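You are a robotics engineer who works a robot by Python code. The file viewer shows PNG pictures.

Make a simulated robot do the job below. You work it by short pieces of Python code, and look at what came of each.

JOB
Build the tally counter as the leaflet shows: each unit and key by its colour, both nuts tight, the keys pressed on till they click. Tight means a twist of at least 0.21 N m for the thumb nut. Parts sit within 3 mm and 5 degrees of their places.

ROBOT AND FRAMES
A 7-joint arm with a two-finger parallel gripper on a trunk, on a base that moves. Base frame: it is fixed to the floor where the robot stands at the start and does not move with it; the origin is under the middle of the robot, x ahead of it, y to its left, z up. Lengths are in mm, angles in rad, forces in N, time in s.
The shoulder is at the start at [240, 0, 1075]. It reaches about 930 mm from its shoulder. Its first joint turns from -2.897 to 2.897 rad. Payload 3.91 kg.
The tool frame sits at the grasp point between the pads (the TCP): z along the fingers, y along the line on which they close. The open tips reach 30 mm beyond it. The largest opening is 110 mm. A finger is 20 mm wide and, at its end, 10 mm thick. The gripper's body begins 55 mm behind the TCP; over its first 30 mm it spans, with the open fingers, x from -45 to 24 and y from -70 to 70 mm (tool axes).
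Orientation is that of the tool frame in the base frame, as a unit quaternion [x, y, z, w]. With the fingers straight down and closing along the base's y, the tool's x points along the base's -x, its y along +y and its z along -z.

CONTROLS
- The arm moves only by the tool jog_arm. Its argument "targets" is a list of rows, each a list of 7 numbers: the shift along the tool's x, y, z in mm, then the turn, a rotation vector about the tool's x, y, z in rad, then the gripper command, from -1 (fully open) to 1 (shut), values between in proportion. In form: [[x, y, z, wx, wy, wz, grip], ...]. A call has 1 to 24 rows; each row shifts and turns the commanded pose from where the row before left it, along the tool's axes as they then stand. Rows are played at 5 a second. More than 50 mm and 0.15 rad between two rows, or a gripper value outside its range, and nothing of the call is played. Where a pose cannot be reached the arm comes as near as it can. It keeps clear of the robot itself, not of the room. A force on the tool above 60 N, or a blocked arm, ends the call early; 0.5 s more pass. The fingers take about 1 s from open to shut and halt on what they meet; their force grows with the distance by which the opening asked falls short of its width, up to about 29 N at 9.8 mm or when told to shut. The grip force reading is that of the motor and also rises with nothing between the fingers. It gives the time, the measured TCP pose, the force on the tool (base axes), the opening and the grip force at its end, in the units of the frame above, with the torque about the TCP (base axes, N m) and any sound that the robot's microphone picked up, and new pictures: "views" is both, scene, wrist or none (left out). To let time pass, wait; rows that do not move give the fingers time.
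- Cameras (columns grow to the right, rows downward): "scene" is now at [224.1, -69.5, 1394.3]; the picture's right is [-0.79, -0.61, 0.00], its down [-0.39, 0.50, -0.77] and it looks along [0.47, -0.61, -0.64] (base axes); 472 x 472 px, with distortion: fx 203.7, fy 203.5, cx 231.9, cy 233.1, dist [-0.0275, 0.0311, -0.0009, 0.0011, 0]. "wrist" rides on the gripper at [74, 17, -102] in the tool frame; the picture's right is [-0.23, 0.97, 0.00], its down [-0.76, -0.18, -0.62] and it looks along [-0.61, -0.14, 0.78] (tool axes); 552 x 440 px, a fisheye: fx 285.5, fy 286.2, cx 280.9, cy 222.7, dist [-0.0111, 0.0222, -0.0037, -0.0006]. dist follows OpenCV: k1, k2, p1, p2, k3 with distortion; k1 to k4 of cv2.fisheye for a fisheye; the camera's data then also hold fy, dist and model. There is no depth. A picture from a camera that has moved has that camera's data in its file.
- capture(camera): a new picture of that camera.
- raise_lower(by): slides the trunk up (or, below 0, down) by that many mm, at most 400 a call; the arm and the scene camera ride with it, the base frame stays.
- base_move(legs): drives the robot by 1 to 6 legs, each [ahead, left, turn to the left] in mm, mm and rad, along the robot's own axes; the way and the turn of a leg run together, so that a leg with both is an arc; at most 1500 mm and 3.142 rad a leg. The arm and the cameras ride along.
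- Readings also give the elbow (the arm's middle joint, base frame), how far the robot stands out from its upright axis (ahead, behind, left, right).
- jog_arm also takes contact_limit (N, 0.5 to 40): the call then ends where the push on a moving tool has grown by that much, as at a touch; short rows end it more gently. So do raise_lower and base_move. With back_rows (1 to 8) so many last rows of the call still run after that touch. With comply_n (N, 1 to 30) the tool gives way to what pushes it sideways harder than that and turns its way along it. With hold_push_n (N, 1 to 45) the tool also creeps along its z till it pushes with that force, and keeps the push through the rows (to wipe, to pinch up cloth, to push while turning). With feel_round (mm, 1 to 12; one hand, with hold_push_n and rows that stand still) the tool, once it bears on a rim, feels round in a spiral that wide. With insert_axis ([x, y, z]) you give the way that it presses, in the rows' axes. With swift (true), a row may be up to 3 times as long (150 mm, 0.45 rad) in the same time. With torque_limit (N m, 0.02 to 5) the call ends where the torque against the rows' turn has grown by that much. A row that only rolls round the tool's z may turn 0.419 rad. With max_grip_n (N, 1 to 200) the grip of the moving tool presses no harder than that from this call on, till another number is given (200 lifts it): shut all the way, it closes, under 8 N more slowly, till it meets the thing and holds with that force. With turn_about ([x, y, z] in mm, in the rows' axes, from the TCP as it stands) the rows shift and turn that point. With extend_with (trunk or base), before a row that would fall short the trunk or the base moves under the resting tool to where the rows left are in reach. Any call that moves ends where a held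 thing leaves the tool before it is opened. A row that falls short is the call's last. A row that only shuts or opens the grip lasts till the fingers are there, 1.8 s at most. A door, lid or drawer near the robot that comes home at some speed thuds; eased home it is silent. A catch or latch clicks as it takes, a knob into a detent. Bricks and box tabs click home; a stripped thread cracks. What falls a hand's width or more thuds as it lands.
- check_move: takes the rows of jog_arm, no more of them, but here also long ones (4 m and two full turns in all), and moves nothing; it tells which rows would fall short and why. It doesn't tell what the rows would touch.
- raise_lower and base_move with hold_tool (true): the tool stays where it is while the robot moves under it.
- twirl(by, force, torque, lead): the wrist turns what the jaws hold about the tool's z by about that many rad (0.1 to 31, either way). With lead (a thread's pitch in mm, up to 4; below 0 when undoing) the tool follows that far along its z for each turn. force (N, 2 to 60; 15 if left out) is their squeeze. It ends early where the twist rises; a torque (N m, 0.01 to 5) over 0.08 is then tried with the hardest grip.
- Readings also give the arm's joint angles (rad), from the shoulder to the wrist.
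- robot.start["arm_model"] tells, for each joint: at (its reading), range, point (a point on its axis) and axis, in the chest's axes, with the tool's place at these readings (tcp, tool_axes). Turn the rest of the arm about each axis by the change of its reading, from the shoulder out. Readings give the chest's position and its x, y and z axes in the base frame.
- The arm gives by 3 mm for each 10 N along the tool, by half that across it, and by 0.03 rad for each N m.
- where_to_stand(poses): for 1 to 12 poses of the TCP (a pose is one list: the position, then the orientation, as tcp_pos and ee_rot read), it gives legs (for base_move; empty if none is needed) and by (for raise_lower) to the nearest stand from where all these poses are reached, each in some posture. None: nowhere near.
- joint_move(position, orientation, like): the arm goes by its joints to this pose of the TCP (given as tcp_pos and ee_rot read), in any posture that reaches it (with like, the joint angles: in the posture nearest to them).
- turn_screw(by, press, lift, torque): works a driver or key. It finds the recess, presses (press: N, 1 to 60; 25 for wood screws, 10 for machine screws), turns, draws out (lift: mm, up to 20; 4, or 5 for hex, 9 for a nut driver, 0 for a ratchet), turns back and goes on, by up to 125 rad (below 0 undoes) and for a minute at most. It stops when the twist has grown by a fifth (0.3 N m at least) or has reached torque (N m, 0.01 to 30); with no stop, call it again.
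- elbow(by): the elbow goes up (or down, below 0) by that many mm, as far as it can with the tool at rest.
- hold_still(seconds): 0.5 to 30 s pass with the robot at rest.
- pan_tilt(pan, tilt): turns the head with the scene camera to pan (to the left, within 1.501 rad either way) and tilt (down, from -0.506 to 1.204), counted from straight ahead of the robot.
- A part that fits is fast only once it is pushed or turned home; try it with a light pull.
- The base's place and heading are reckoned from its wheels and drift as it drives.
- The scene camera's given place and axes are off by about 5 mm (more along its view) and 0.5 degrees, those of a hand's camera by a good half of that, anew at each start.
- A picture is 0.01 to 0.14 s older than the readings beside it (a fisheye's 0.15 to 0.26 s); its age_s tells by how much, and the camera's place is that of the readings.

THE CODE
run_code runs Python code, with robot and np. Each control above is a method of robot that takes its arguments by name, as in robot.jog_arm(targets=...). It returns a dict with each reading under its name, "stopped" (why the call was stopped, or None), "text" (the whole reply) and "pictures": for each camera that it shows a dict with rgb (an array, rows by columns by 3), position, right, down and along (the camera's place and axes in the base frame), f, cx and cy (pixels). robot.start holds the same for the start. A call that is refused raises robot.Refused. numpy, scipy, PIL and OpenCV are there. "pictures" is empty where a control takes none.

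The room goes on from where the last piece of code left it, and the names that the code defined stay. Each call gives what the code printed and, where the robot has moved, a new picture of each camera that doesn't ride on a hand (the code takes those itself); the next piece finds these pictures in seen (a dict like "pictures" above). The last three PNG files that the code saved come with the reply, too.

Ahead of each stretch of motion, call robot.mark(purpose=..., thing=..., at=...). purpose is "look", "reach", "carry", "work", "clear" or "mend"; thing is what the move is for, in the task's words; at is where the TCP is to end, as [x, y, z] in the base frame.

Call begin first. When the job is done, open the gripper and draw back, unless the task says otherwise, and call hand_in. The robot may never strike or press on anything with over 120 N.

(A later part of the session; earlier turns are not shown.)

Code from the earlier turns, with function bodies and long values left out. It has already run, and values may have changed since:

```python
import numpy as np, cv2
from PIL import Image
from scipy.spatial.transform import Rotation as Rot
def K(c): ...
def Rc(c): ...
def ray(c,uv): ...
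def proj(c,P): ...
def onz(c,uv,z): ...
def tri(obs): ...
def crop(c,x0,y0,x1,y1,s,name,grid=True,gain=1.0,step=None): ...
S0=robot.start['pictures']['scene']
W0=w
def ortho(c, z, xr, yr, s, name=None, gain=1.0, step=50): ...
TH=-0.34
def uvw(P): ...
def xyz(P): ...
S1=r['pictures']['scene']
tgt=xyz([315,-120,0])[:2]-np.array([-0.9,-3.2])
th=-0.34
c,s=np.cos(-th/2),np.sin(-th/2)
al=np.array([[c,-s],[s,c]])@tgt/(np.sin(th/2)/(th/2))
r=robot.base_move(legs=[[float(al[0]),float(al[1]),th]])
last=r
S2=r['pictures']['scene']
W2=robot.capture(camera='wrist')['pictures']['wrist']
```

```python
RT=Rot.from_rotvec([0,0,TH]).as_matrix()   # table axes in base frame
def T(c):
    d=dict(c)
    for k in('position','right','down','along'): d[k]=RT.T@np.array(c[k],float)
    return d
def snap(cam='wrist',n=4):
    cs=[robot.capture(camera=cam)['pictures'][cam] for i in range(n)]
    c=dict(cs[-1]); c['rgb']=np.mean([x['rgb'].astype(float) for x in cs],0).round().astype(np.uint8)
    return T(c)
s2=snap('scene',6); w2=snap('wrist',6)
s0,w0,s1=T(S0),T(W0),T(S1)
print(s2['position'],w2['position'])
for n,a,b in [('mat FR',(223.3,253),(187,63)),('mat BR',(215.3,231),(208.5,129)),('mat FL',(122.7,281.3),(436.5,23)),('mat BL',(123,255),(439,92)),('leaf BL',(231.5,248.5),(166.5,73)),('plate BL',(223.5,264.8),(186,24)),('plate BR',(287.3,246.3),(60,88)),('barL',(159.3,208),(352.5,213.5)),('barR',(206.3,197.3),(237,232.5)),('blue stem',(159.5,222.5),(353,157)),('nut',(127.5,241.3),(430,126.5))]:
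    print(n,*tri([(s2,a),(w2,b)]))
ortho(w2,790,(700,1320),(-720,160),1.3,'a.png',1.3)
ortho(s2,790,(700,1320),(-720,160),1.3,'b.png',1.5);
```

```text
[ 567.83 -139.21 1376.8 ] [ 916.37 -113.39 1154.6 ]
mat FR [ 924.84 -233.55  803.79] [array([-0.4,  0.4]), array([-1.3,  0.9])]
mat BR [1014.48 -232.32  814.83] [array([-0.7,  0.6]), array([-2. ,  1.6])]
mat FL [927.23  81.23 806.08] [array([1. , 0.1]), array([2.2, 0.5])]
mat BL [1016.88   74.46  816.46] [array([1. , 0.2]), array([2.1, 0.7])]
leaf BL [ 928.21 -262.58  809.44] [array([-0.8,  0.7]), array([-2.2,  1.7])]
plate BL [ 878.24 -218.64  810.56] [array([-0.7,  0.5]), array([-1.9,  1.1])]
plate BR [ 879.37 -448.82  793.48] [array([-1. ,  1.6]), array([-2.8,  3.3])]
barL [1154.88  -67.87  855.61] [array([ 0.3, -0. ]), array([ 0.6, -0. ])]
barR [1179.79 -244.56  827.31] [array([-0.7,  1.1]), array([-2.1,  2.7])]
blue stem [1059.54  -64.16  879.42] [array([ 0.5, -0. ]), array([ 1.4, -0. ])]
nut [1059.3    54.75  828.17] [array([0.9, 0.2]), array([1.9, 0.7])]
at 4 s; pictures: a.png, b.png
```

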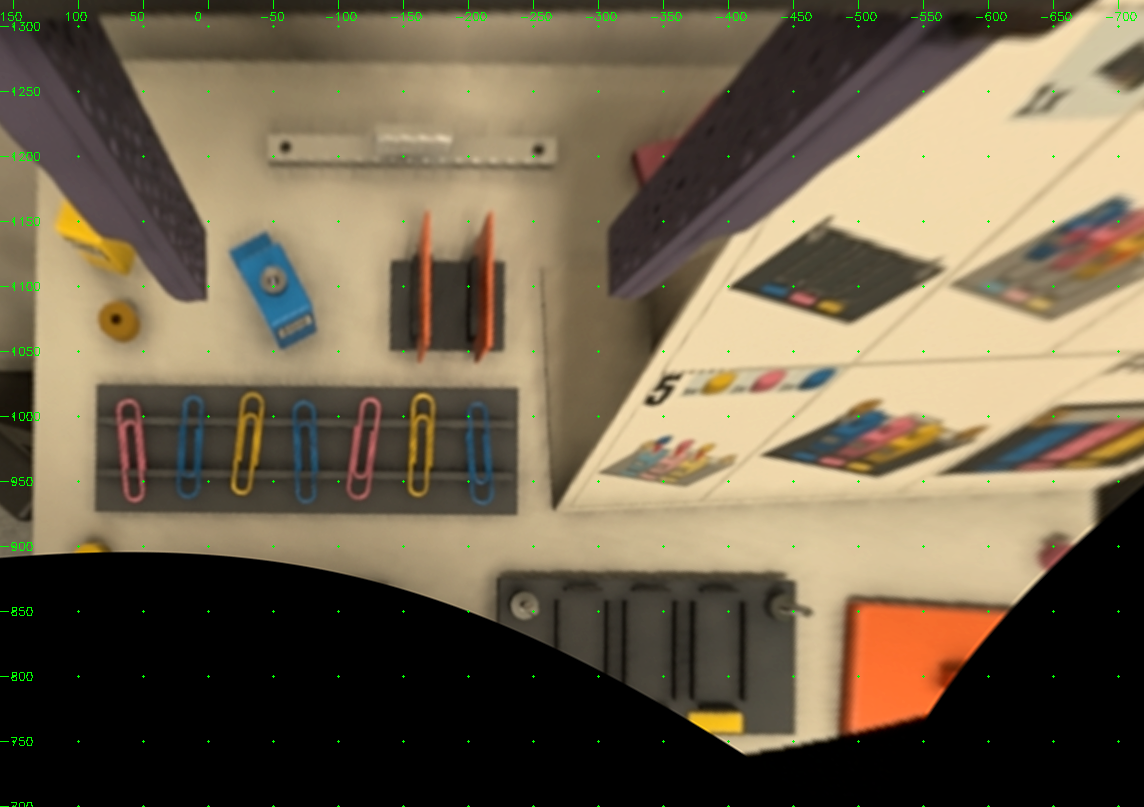

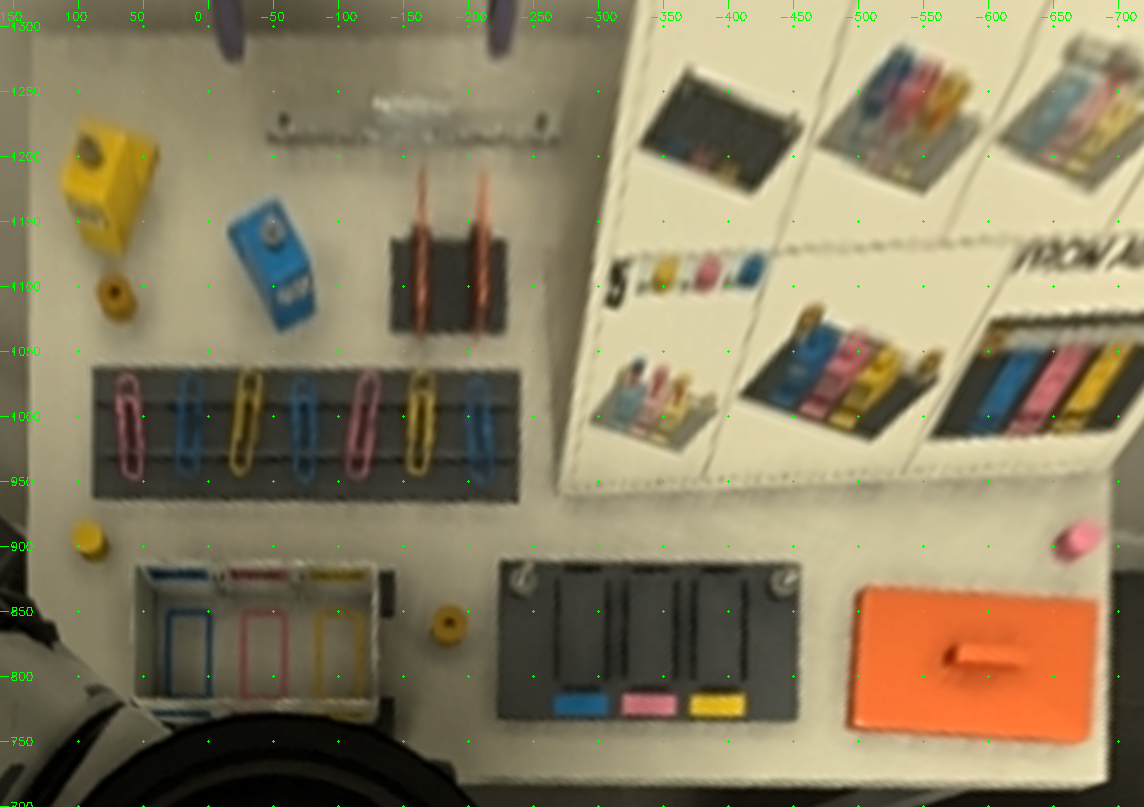

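```python
def plane(c,O,ex,ey,W,H,s,name=None,gain=1.0):
    xs=np.arange(0,W,1/s); ys=np.arange(0,H,1/s)
    X,Y=np.meshgrid(xs,ys)
    P=np.array(O,float)+X.ravel()[:,None]*np.array(ex,float)+Y.ravel()[:,None]*np.array(ey,float)
    uv=proj(c,P).astype(np.float32)
    a=cv2.remap(c['rgb'],uv[:,0].reshape(X.shape),uv[:,1].reshape(X.shape),cv2.INTER_CUBIC)
    a=np.clip(a.astype(float)*gain,0,255).astype(np.uint8)
    if name: Image.fromarray(a).save(name)
    return a
ey=np.array([928-1083,0,792-1047.]);ey/=np.linalg.norm(ey); ex=np.array([0.04,-1,0]);ex/=np.linalg.norm(ex)
plane(w2,np.array([1083,-260,1047])-20*ey-20*ex,ex,ey,470,340,2.5,'a.png',1.3)
plane(s2,np.array([1093,-260,1047])-20*ey-20*ex,ex,ey,470,340,2.5,'b.png',1.5)
crop(w0,20,220,120,350,8,'c.png',gain=2)
```

```text
at 4 s; pictures: a.png, b.png, c.png
```

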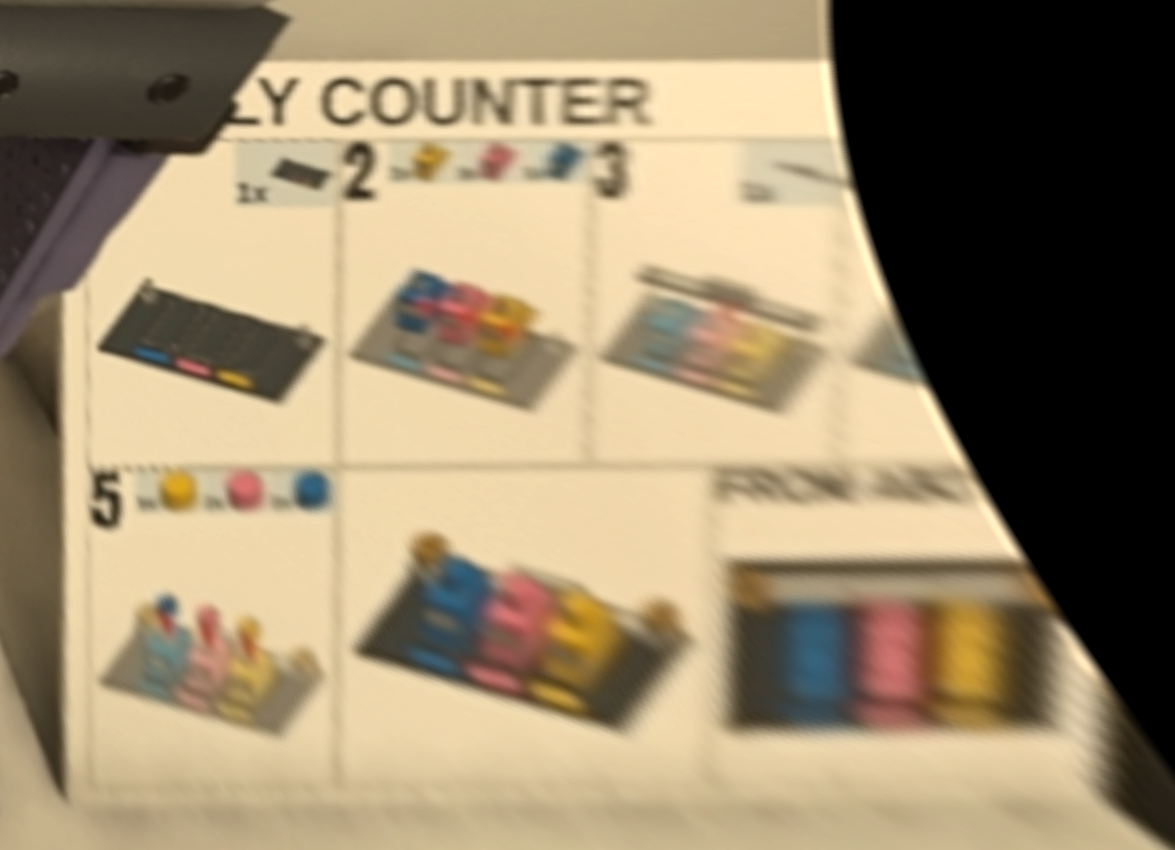

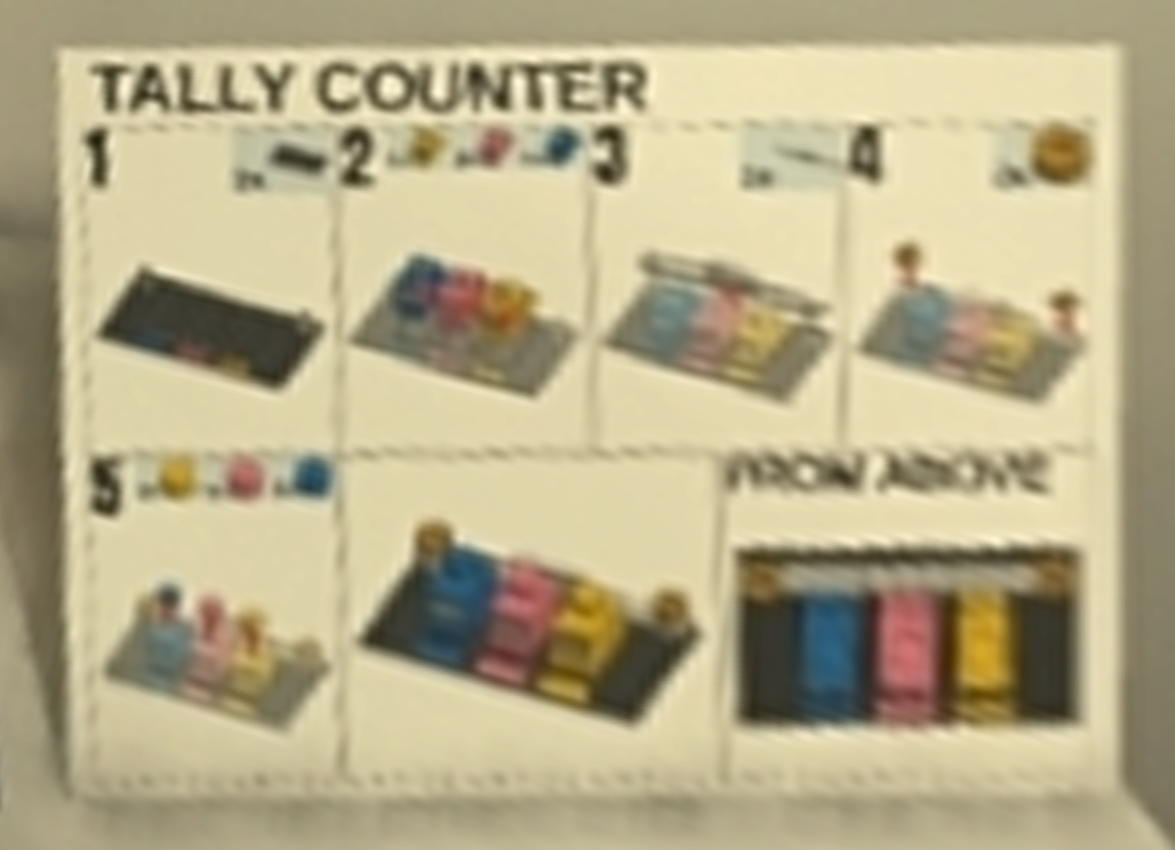

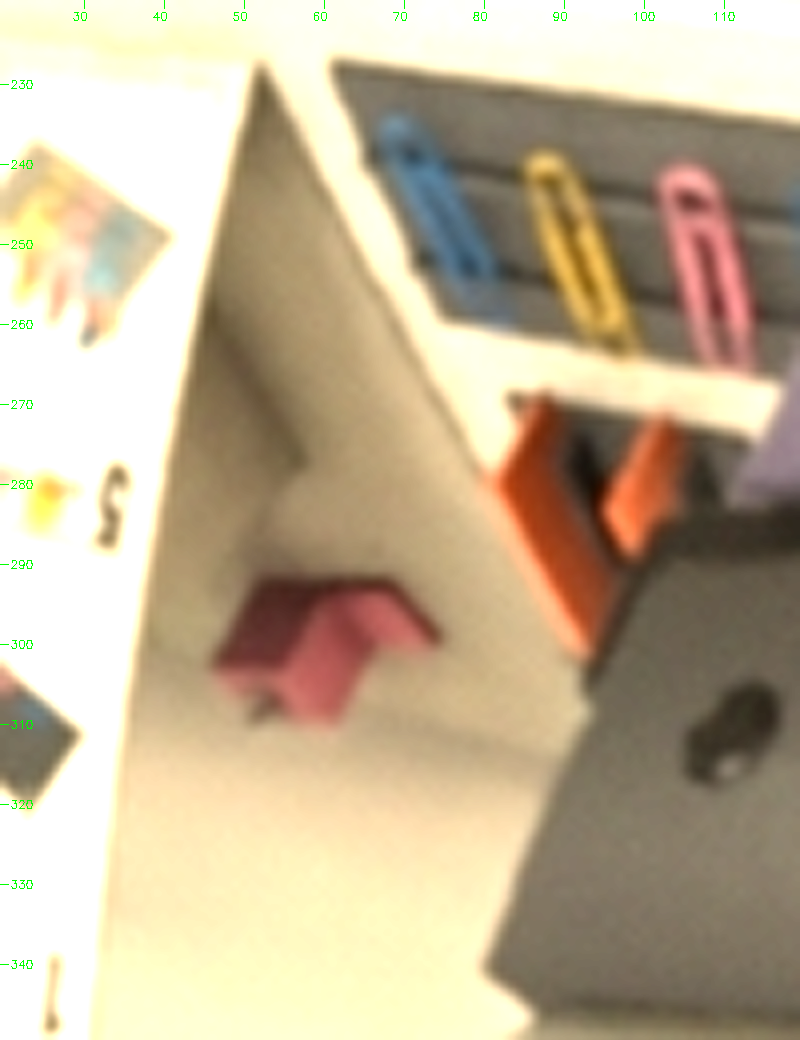

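```python
from scipy.spatial.transform import Slerp
from scipy.optimize import least_squares
from scipy.ndimage import gaussian_filter1d
R0=np.array([[-1,0,0],[0,1,0],[0,0,-1.]])
def Rz(d): return Rot.from_euler('z',d,degrees=True).as_matrix()
def Rx(d): return Rot.from_euler('x',d,degrees=True).as_matrix()
def Ry(d): return Rot.from_euler('y',d,degrees=True).as_matrix()
def down(psi): return Rz(psi)@R0
def pose(r=None):
    r=r or last
    return RT.T@np.array(r['tcp_pos'],float), RT.T@Rot.from_quat(r['ee_rot']).as_matrix()
def G(wd): return float(np.clip(1-wd/55.,-1,1))
def ypr(R): return Rot.from_matrix(R@R0.T).as_euler('ZYX',degrees=True)
cur_g=-1.0
def rep(r):
    p,R=pose(r)
    print('t',r['time_s'],'p',p,'ypr',ypr(R),'F',RT.T@np.array(r['wrist_force']),'M',RT.T@np.array(r['wrist_torque']),'w',r['gripper_width'],'gf',r['grasp_force'],'stopped',r['stopped'])
    print('  q',r['joint angles'],'elbow',RT.T@np.array(r['elbow']))
    std=('time_s','tcp_pos','ee_rot','wrist_force','wrist_torque','gripper_width','grasp_force','joint angles','elbow','trunk travel','robot x','stands out','chest','head pan')
    for l in r['text'].split('\n'):
        if not l.startswith(std): print('  >',l)
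def path(wps,start=None,v=42,w=0.135,blend=25,minrows=2):
    """wps: list of (p,R,grip or None). Gives poses at 5 Hz on a rounded, eased path."""
    p0,Rs=start or pose()
    P=[np.array(p0,float)];Q=[Rs];g=[cur_g]
    for a in wps:
        P.append(np.array(a[0],float));Q.append(Q[-1] if a[1] is None else a[1]);g.append(g[-1] if len(a)<3 or a[2] is None else a[2])
    Qr=Rot.from_matrix(np.array(Q))
    L=[max(np.linalg.norm(P[i+1]-P[i]),(Qr[i].inv()*Qr[i+1]).magnitude()*v/w,1e-3) for i in range(len(P)-1)]
    S=np.r_[0,np.cumsum(L)]; n=2001; ss=np.linspace(0,S[-1],n)
    PP=np.stack([np.interp(ss,S,np.array(P)[:,k]) for k in range(3)],1)
    qq=Slerp(S,Qr)(np.clip(ss,0,S[-1])).as_quat()
    for i in range(1,n):
        if qq[i]@qq[i-1]<0: qq[i]*=-1
    if len(wps)>1 and blend>0:
        sg=blend/2/(S[-1]/(n-1))
        def sm(A):
            E=np.r_[2*A[0]-A[:0:-1],A,2*A[-1]-A[-2::-1]]
            return gaussian_filter1d(E,sg,axis=0)[n-1:2*n-1]
        PP=sm(PP);qq=sm(qq)
    gg=np.interp(ss,S,g)
    N=minrows
    while True:
        wt=np.ones(N)
        for i,f in enumerate((0.4,0.75)):
            if i<N: wt[i]=min(wt[i],f); wt[-1-i]=min(wt[-1-i],f)
        if S[-1]*wt.max()/wt.sum()<=v*(1 if N>4 else wt.max()): break
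        N+=1
    idx=np.round(np.cumsum(wt)/wt.sum()*(n-1)).astype(int)
    return [(PP[i],Rot.from_quat(qq[i]).as_matrix(),float(gg[i])) for i in idx]
def torows(ps,start=None):
    p,R=start or pose(); rows=[]
    for p1,R1,g in ps:
        rows.append([float(x) for x in np.r_[R.T@(p1-p),Rot.from_matrix(R.T@R1).as_rotvec(),g]]); p,R=p1,R1
    return rows
log=[]
def jog(rows,quiet=False,**kw):
    global last,cur_g
    r=robot.jog_arm(targets=rows,**kw); last=r; cur_g=rows[-1][6]; log.append(r)
    if not quiet: rep(r)
    return r
def go(wps,v=42,w=0.135,blend=25,minrows=2,start=None,tail=[],**kw):
    ps=path(wps,start,v,w,blend,minrows); rows=torows(ps,start)+tail
    for i in range(0,len(rows),24):
        r=jog(rows[i:i+24],**kw)
        if r['stopped']: break
    p,R=pose(); print('  err',p-ps[-1][0],np.degrees(Rot.from_matrix(R@ps[-1][1].T).as_rotvec()),'rows',len(rows))
    return r
def chk(wps,start=None):
    ps=[];R=pose()[1]
    for a in wps:
        R=R if a[1] is None else a[1]; ps.append((np.array(a[0],float),R,cur_g))
    r=robot.check_move(targets=torows(ps,start)); print(r['text']); return r
def mark(purpose,thing,p): robot.mark(purpose=purpose,thing=thing,at=[float(x) for x in RT@np.array(p,float)])
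AM=robot.start['arm_model']
def fk(q,r=None,dz=0):
    r=r or last
    C=RT.T@np.array(r['chest axes'],float).T; c0=RT.T@np.array(r['chest position'],float)+[0,0,dz]
    Rr=np.eye(3);t=np.zeros(3);pts=[];axs=[]
    for i in range(7):
        a=np.array(AM['axis'][i]);a=a/np.linalg.norm(a);pt=np.array(AM['point'][i])
        pts.append(C@(Rr@pt+t)+c0);axs.append(C@Rr@a)
        Ri=Rot.from_rotvec(a*(q[i]-AM['at'][i])).as_matrix()
        t=Rr@(pt-Ri@pt)+t;Rr=Rr@Ri
    return C@(Rr@np.array(AM['tcp'])+t)+c0, C@Rr@np.array(AM['tool_axes']).T, np.array(pts),np.array(axs)
print(fk(last['joint angles'])[:3],pose())
chk([([1092,-52,930],down(25.7)),([1092,-52,845],None)])
crop(w2,310,100,470,200,7,'a.png',gain=1.5)
crop(s2,105,205,185,255,14,'b.png',gain=1.8)
```

```text
(array([ 990.11, -129.88, 1051.93]), array([[-1.  , -0.01, -0.  ],
       [-0.01,  1.  ,  0.  ],
       [ 0.  ,  0.  , -1.  ]]), array([[ 563.75, -112.58, 1174.6 ],
       [ 563.74, -112.56, 1074.6 ],
       [ 622.56,  -25.7 , 1100.43],
       [ 785.8 ,  155.96, 1171.72],
       [ 869.83,   77.24, 1207.01],
       [ 990.24, -130.01, 1256.93],
       [ 990.2 , -130.03, 1186.93]])) (array([ 991.79, -129.89, 1051.1 ]), array([[-1.  , -0.01,  0.  ],
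       [-0.01,  1.  ,  0.  ],
       [ 0.  ,  0.  , -1.  ]]))
every row is in reach
at 4 s; pictures: scene, a.png, b.png
```

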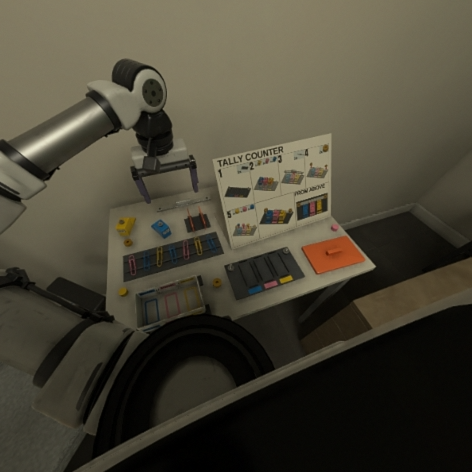

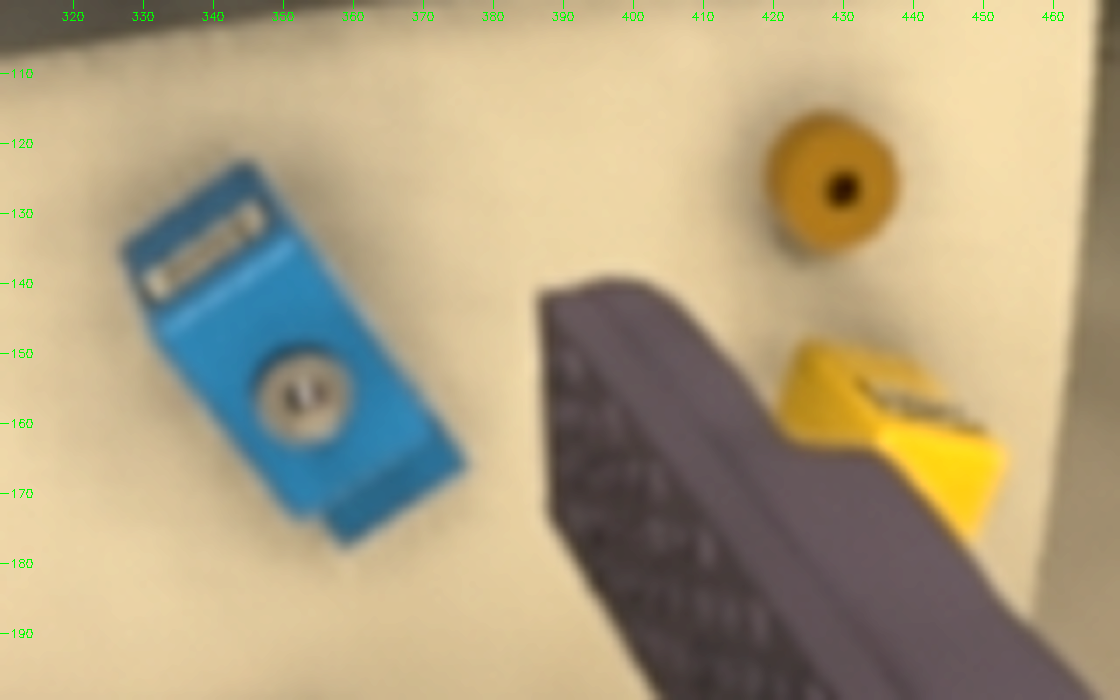

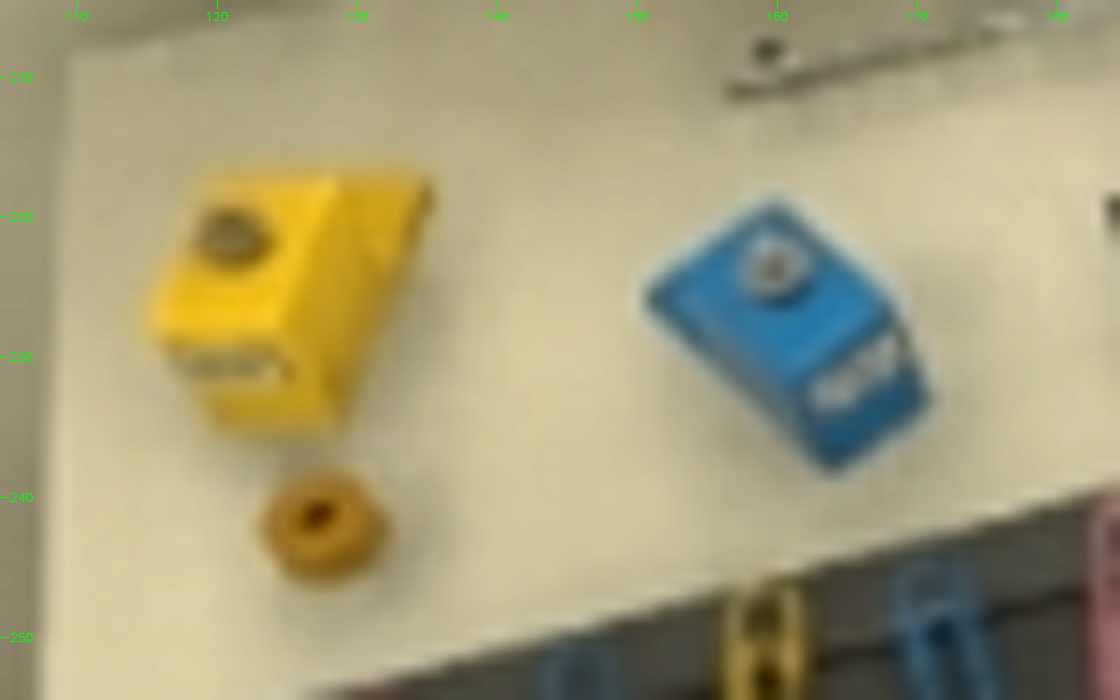

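```python
mark('reach','blue unit',[1082,-55,845])
r=go([([1082,-55,925],down(26),G(66))])
w3=snap(); r3=last; r2_=None
crop(w3,0,0,552,440,2,'a.png',gain=1.3)
ortho(w3,790,(950,1320),(-520,160),1.7,'b.png',1.3);
```

```text
t 5.7 p [1082.92  -54.37  925.4 ] ypr [26.02  0.11  0.01] F [0.4  0.36 0.4 ] M [ 0.02 -0.02 -0.01] w 66.1 gf 0.0 stopped None
  q [-0.967, 1.723, 1.56, 1.716, 1.417, 1.56, 1.951] elbow [ 793.71  162.92 1130.7 ]
  > joints allow a turn about the tool's z of: [1.047, -5.061]
  err [0.92 0.63 0.4 ] [-0.04  0.11  0.02] rows 6
at 6 s; pictures: scene, a.png, b.png
```

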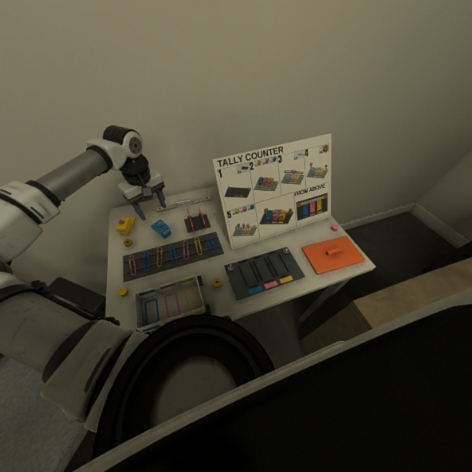

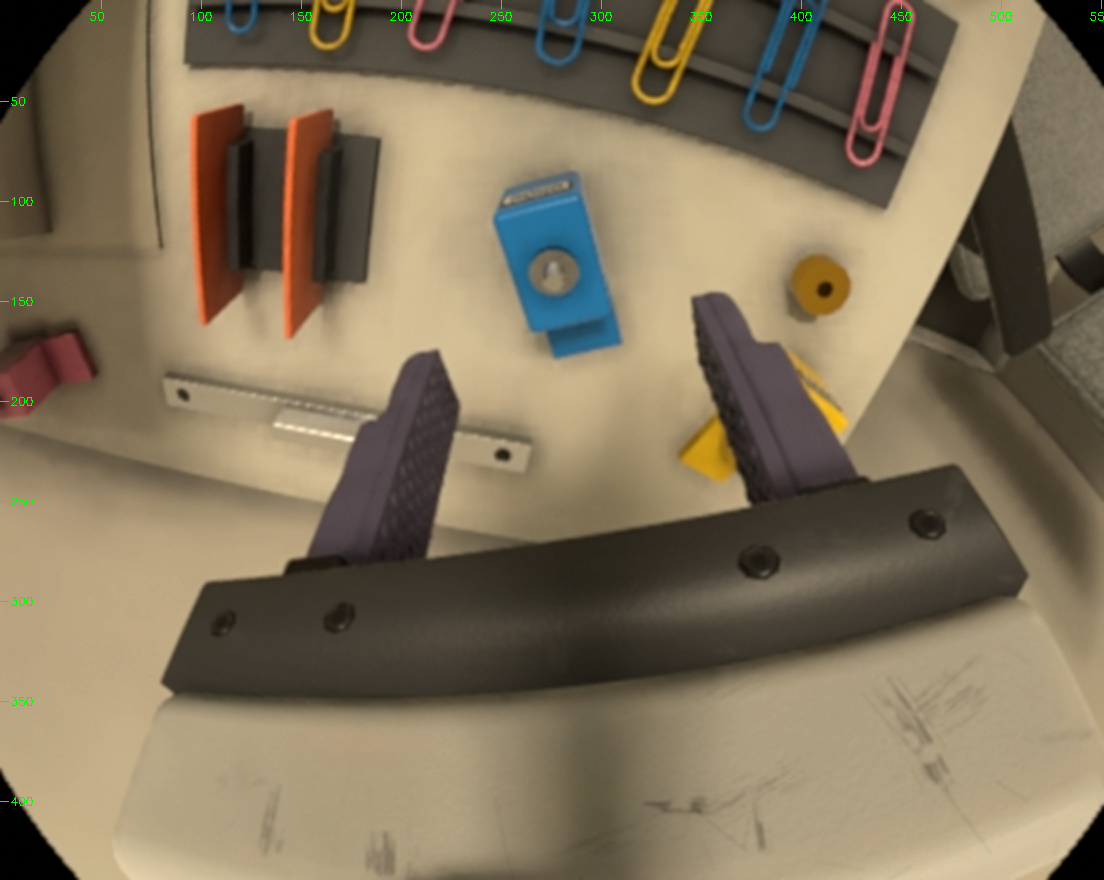

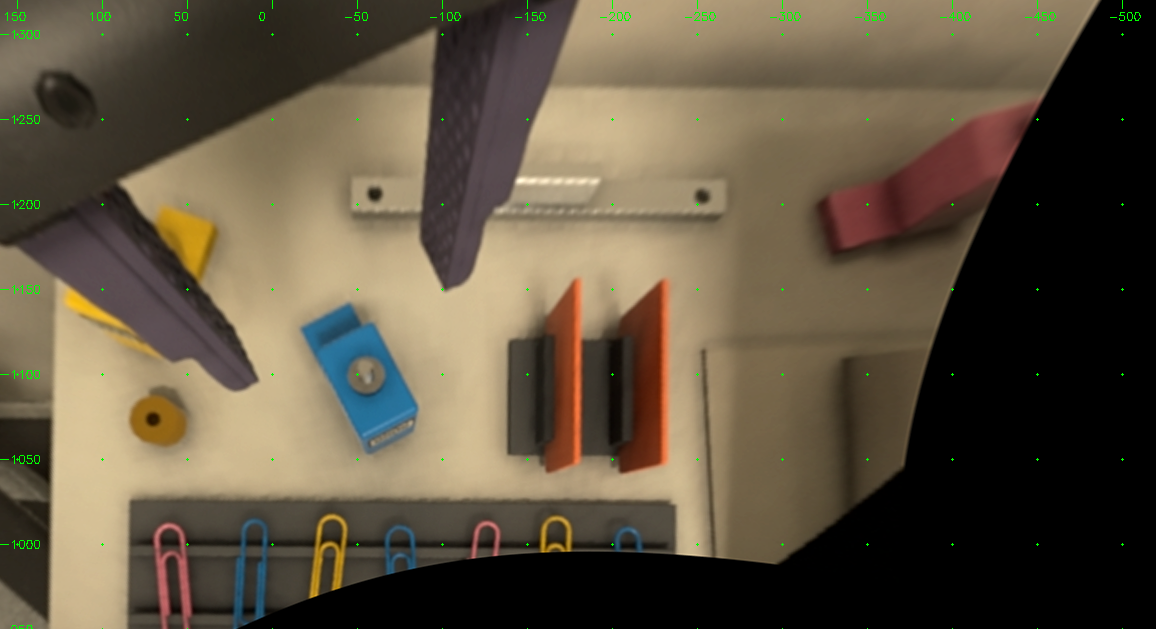

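```python
crop(w3,190,70,390,220,6,'a.png',gain=1.4)
def blob(c,uv,rad=5,dark=True):
    g=c['rgb'].astype(float).sum(2); x,y=uv
    for it in range(5):
        x0,y0=int(round(x)),int(round(y)); Y,X=np.mgrid[y0-rad-1:y0+rad+2,x0-rad-1:x0+rad+2]
        a=g[Y,X]*(-1 if dark else 1); m=np.hypot(X-x,Y-y)<=rad
        ring=(np.hypot(X-x,Y-y)>rad-1.2)&m
        t=0.6*np.median(a[ring])+0.4*a[m].max(); wt=np.clip(a-t,0,None)*m
        x,y=(wt*X).sum()/wt.sum(),(wt*Y).sum()/wt.sum()
    return np.array([x,y])
for n,a,b,ra,rb in [('barL',(352.5,213.5),(251,227),4,6),('barR',(237,232.5),(91,197),4,5),('nut',(430,126.5),(412,144),5,7)]:
    a=blob(w2,a,ra);b=blob(w3,b,rb);print(n,a,b,*tri([(w2,a),(w3,b)]))
for n,a,b in [('matBL',(439,92),(442,104)),('matBR',(208.5,129),(92,32.5)),('rack1',(284,133),(190,69)),('rack2',(293,176),(182.5,141)),('stem',(353,156),(276.5,135.5)),('fl1',(376.3,166),(310.5,171)),('fl2',(359,178),(277,178.5))]:
    print(n,*tri([(w2,a),(w3,b)]))
def tool(P,r=None):
    p,R=pose(r); return np.array(P,float)@R.T+p
print(proj(w3,tool([[10,33,30],[-10,33,30],[10,-33,30],[-10,-33,30]])))
p,R=pose(); print(R.T@(w3['position']-p), R.T@Rc(w3))
```

```text
barL [352.31 213.64] [251.06 226.96] [1201.86  -60.33  795.84] [array([-0.1, -0.3]), array([0. , 0.6])]
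barR [237.15 232.54] [ 91.2  196.88] [1206.88 -254.87  787.42] [array([-0. , -0.1]), array([-0. ,  0.1])]
nut [430.   126.64] [412.05 144.34] [1073.06   69.    793.08] [array([-0.3, -0.2]), array([0.4, 0.4])]
matBL [1027.09   92.39  776.7 ] [array([-0.4, -0.2]), array([0.4, 0.4])]
matBR [1023.63 -240.95  782.38] [array([-0.3,  0.9]), array([ 0.9, -1.2])]
rack1 [1053.9  -140.01  783.28] [array([-0.1,  0.2]), array([ 0.3, -0.3])]
rack2 [1123.85 -141.33  781.99] [array([-0.,  0.]), array([ 0., -0.])]
stem [1083.28  -57.63  831.33] [array([-0.3,  0.3]), array([ 0.7, -0.3])]
fl1 [1125.88  -16.72  791.55] [array([-0.2,  0.1]), array([ 0.3, -0. ])]
fl2 [1133.14  -47.05  805.23] [array([-0.1,  0.1]), array([ 0.2, -0.2])]
[[340.77 149.88]
 [345.23 182.96]
 [217.36 176.  ]
 [229.4  205.73]]
[  73.05   16.92 -101.75] [[-0.23 -0.76 -0.6 ]
 [ 0.97 -0.18 -0.14]
 [ 0.   -0.62  0.78]]
at 6 s; pictures: a.png
```

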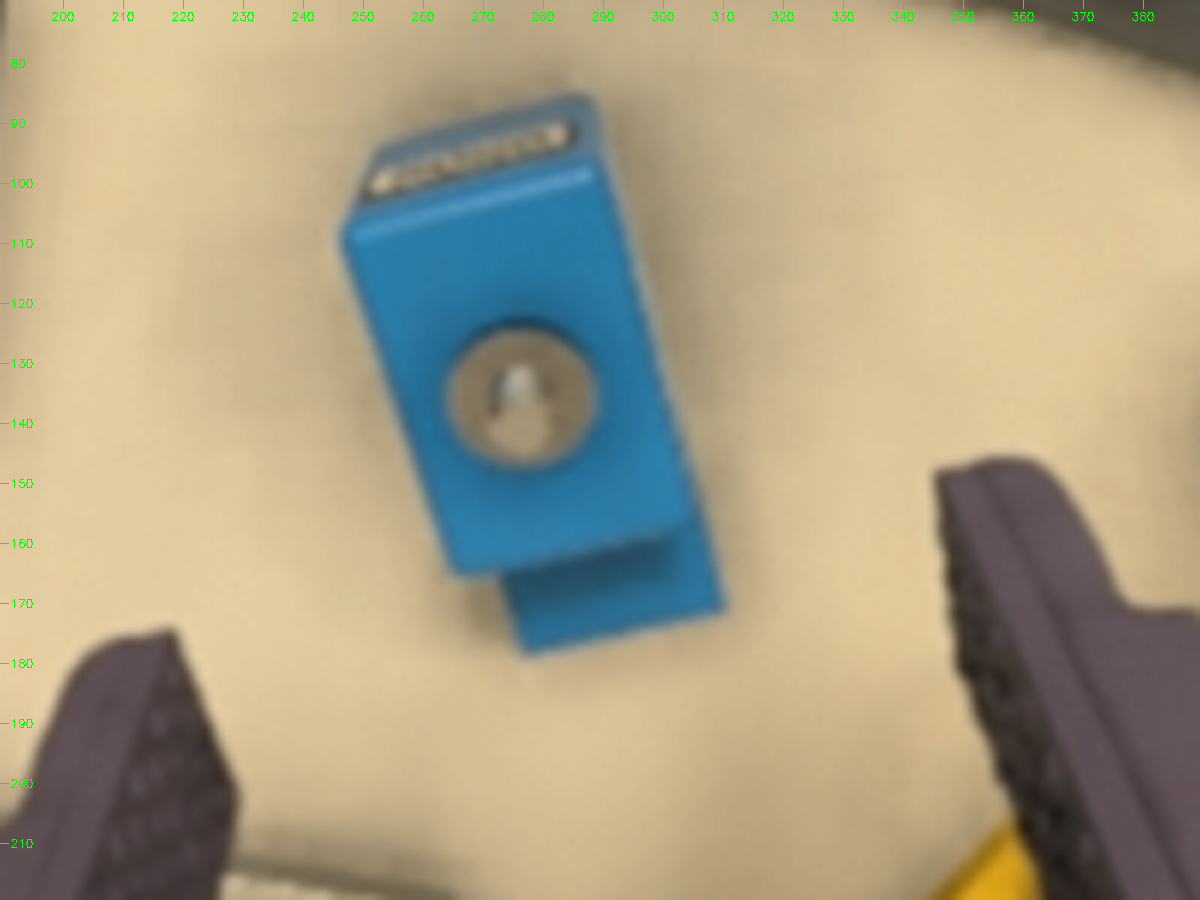

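```python
for z in (820,825,830):
    Q=onz(w3,[(246.3,108),(290,97),(305.5,156),(265.3,166)],z)
    a=(Q[2]+Q[3]-Q[0]-Q[1])/2; print(z,Q.mean(0),np.linalg.norm(a),np.degrees(np.arctan2(a[1],a[0])),np.linalg.norm(Q[0]-Q[1]),np.linalg.norm(Q[2]-Q[3]),onz(w3,(276.5,135.5),z+3))
print(onz(w3,[(252,94),(288.5,84.5)],780),onz(w3,[(310.5,171),(277,179)],790))
crop(w2,150,170,230,240,10,'a.png',gain=1.8)
crop(w2,370,120,450,200,10,'b.png',gain=1.8)
crop(w3,0,140,110,230,10,'c.png',gain=2)
```

```text
820 [1085.55  -57.45  820.  ] 50.23126451854031 27.62088071344568 33.08494947351532 33.47993586625919 [1086.78  -57.5   823.  ]
825 [1083.72  -57.78  825.  ] 49.01970483406039 27.62088071344565 32.28695262176623 32.672412087526425 [1084.9   -57.83  828.  ]
830 [1081.9   -58.11  830.  ] 47.80814514958027 27.62088071344573 31.488955770017135 31.86488830879365 [1083.02  -58.16  833.  ]
[[1068.84  -83.71  780.  ]
 [1053.92  -54.95  780.  ]] [[1126.76  -16.62  790.  ]
 [1142.34  -45.41  790.  ]]
at 6 s; pictures: a.png, b.png, c.png
```

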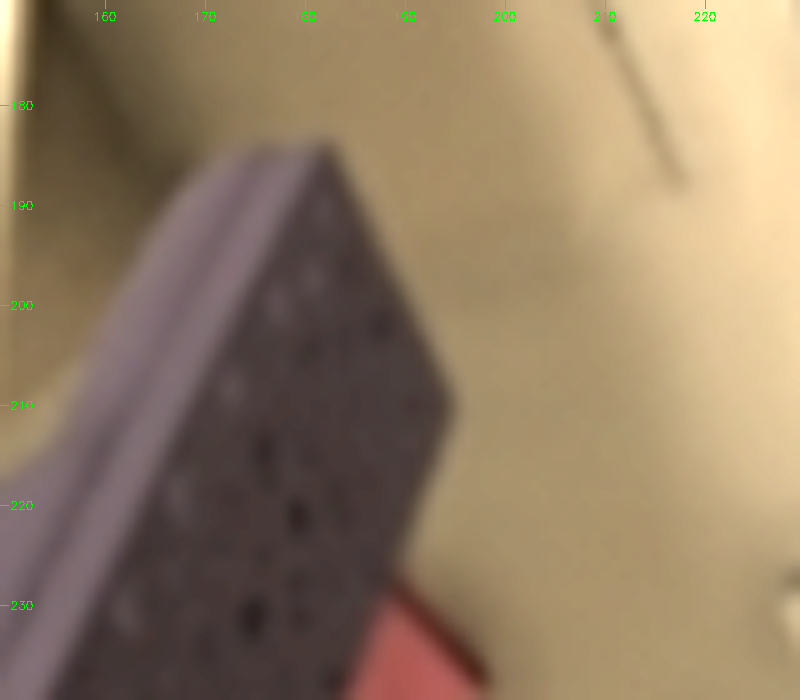

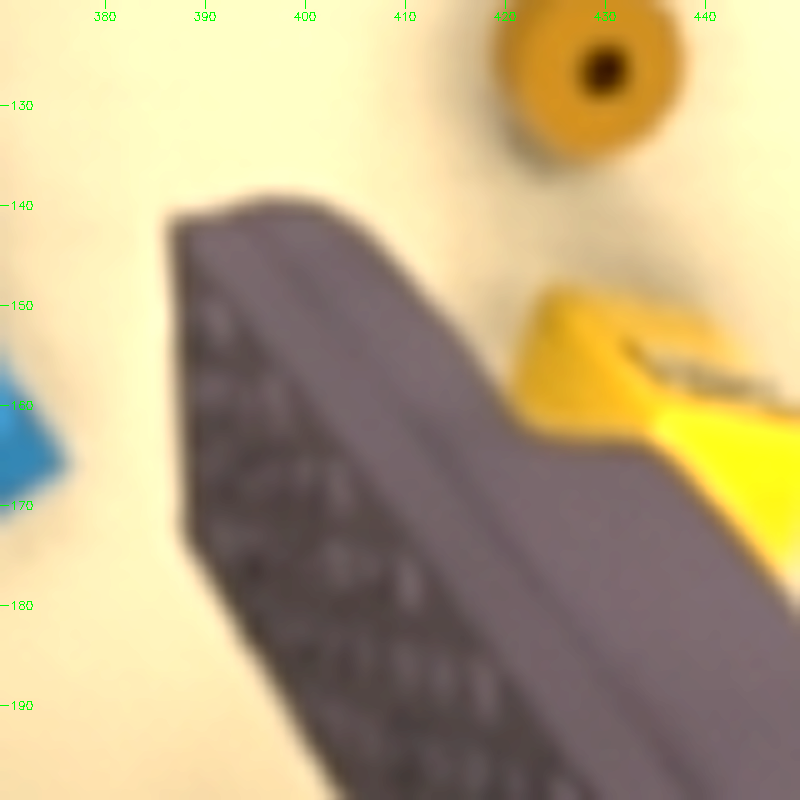

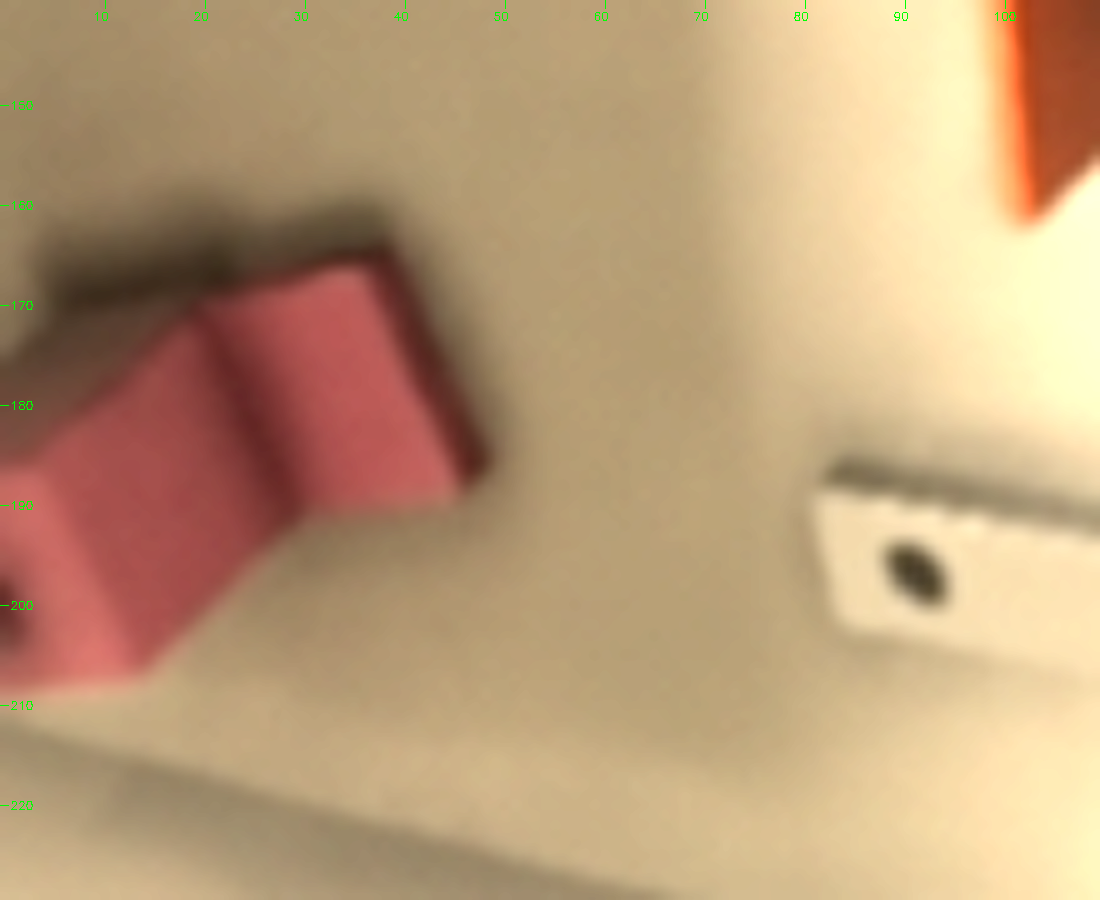

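```python
r2={'tcp_pos':[891.7,-453.2,1051.1],'ee_rot':[0.164,0.986,0,0]}
rel=[]
for c,r_ in((w0,robot.start),(w2,r2),(w3,r3)):
    p,R=pose(r_); rel.append((R.T@(c['position']-p),R.T@Rc(c))); print(rel[-1][0],np.degrees(Rot.from_matrix(rel[-1][1]@rel[0][1].T).as_rotvec()))
CP=np.array([73.8,17.1,-102.2]); CR=Rot.from_matrix(np.array([x[1] for x in rel])).mean().as_matrix()
def camat(p,R,cal,base=None):
    c=dict(base or w3); Rm=R@Rot.from_rotvec(cal[3:6]).as_matrix()@CR
    c['position']=p+R@(CP+cal[:3]); c['right'],c['down'],c['along']=Rm.T
    return c
FO=[(66.1,[(345.2,147.5),(349,181.5),(218.6,174),(229.7,202.5)]),(110,[(386,141),(387.6,173),(182.3,183.3),(195.3,209.5)])]
def fres(x):
    c=camat(np.zeros(3),np.eye(3),x);e=[]
    for wd,o in FO:
        h=wd/2+x[6];a=10+x[7];z=30+x[8]
        e+=list(((proj(c,[[a,h,z],[-a,h,z],[a,-h,z],[-a,-h,z]])-np.array(o))/0.4).ravel())
    return np.r_[e,x[:3]/2.5,x[3:6]/0.005,x[6]/0.5,x[7]/0.4,x[8]/0.5]
so=least_squares(fres,np.zeros(9),x_scale=[1,1,1,.01,.01,.01,1,1,1]);CAL=so.x
print(CAL[:3],np.degrees(CAL[3:6]),CAL[6:],so.fun[:16]*0.4)
def bestpose(c,r):
    p,R=pose(r); R2=Rot.from_matrix(Rc(c)@CR.T).as_matrix()
    Rm=Rot.from_matrix(np.array([R,R2])).mean().as_matrix()
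    return (p+c['position']-Rm@CP)/2,Rm
def fix(c,r):
    p,R=bestpose(c,r); d=camat(p,R,CAL,c); d['p'],d['R'],d['raw'],d['r']=p,R,c,r; return d
f2,f3=fix(w2,r2),fix(w3,r3)
for n,a,b in [('barL',(352.31,213.64),(251.06,226.96)),('barR',(237.15,232.54),(91.2,196.88)),('nut',(430,126.64),(412.05,144.34)),('matBL',(439,92),(442,104)),('matBR',(208.5,129),(92,32.5)),('rack1',(284,133),(190,69)),('rack2',(293,176),(182.5,141)),('stem',(353,156),(276.5,135.5)),('fl1',(376.3,166),(310.5,171))]:
    print(n,*tri([(f2,a),(f3,b)]))
for z in (825,830):
    Q=onz(f3,[(246.3,108),(290,97),(305.5,156),(265.3,166)],z)
    a=(Q[2]+Q[3]-Q[0]-Q[1])/2; print(z,Q.mean(0),np.linalg.norm(a),np.degrees(np.arctan2(a[1],a[0])),np.linalg.norm(Q[0]-Q[1]),np.linalg.norm(Q[2]-Q[3]))
print(f3['p'])
```

```text
[  73.1   16.9 -101.8] [-0. -0. -0.]
[  75.24   17.27 -103.5 ] [ 0.01 -0.01  0.07]
[  73.05   16.92 -101.75] [0.02 0.14 0.21]
[-1.93 -1.69  1.24] [ 0.2  -0.05 -0.13] [ 0.45 -0.36 -0.05] [-0.22  0.32 -0.08 -1.4  -0.2  -0.19  0.21  0.38  0.21  0.23 -0.07  0.51  0.06 -0.48  0.07  0.69]
barL [1217.14  -60.39  779.26] [array([0. , 0.1]), array([-0. , -0.1])]
barR [1213.08 -258.55  783.19] [array([0.1, 0.3]), array([ 0. , -0.4])]
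nut [1073.92   64.7   795.71] [array([0.3, 0.1]), array([-0.3, -0.3])]
matBL [1028.94   88.59  777.71] [array([0.2, 0.1]), array([-0.3, -0.3])]
matBR [1027.34 -244.57  778.5 ] [array([-0.3,  0.9]), array([ 0.9, -1.1])]
rack1 [1058.25 -142.95  776.92] [array([-0.,  0.]), array([ 0.1, -0.1])]
rack2 [1130.66 -144.54  773.4 ] [array([-0. ,  0.1]), array([ 0.1, -0.1])]
stem [1090.05  -58.31  820.68] [array([-0.,  0.]), array([ 0., -0.])]
fl1 [1137.77  -14.21  772.8 ] [array([ 0.3, -0.2]), array([-0.5,  0.1])]
825 [1086.14  -58.77  825.  ] 48.85139847463744 27.794353954645363 32.16559331123425 32.56385969324033
830 [1084.31  -59.1   830.  ] 47.638056092055855 27.794353954645455 31.36668317060327 31.75505764580752
[1083.27  -54.35  925.15]
at 6 s; pictures: none, as the robot has not moved
```

```python
ct=camat(np.zeros(3),np.eye(3),CAL)
def onpl(c,uv,n,d):
    D=np.atleast_2d(ray(c,uv)); n=np.array(n,float); t=(d-c['position']@n)/(D@n); P=c['position']+D*t[:,None]
    return P[0] if len(P)==1 else P
print(onpl(ct,[(345.2,147.5),(362,146.5),(377,170),(390,172),(428,239),(435,239)],[1,0,0],10))
print(onpl(ct,[(102,291),(478,232),(82,341),(513,287)],[1,0,0],20))
mark('reach','blue unit',[1087.5,-58.6,827])
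go([([1087.5,-58.6,880],down(27.8),G(58)),([1087.5,-58.6,827],None)],v=30)
f4=fix(snap(),last)
jog([[0,0,0,0,0,0,1]])
f5=fix(snap(),last)
crop(f4,150,90,430,320,4,'a.png',gain=1.4)
crop(f5,150,90,430,320,4,'b.png',gain=1.4)
```

```text
[[ 10.    33.57  29.52]
 [ 10.    41.82  27.46]
 [ 10.    42.36   2.56]
 [ 10.    47.18  -0.74]
 [ 10.    46.85 -42.23]
 [ 10.    49.04 -42.84]]
[[ 20.   -57.15 -53.28]
 [ 20.    56.62 -53.14]
 [ 20.   -55.96 -72.58]
 [ 20.    56.54 -72.17]]
t 7.2 p [1087.9   -58.55  827.6 ] ypr [27.5   0.11  0.01] F [ 0.08 -0.82 -0.7 ] M [-0.03  0.01 -0.01] w 57.8 gf 0.0 stopped None
  q [-0.939, 1.604, 1.705, 1.703, 1.553, 1.435, 1.911] elbow [ 803.31  158.25 1081.  ]
  > joints allow a turn about the tool's z of: [1.047, -4.887]
  err [0.4  0.05 0.6 ] [-0.05  0.1  -0.3 ] rows 5
t 8.4 p [1088.03  -58.61  827.7 ] ypr [27.86  0.11  0.01] F [ 0.42 -0.59  0.3 ] M [-0.03  0.04  0.01] w 33.2 gf 29.1 stopped None
  q [-0.939, 1.604, 1.705, 1.703, 1.553, 1.435, 1.906] elbow [ 803.31  158.25 1081.  ]
  > mean force: [0.06, -0.04, 0.07]
  > joints allow a turn about the tool's z of: [1.047, -4.887]
at 8 s; pictures: scene, a.png, b.png
```

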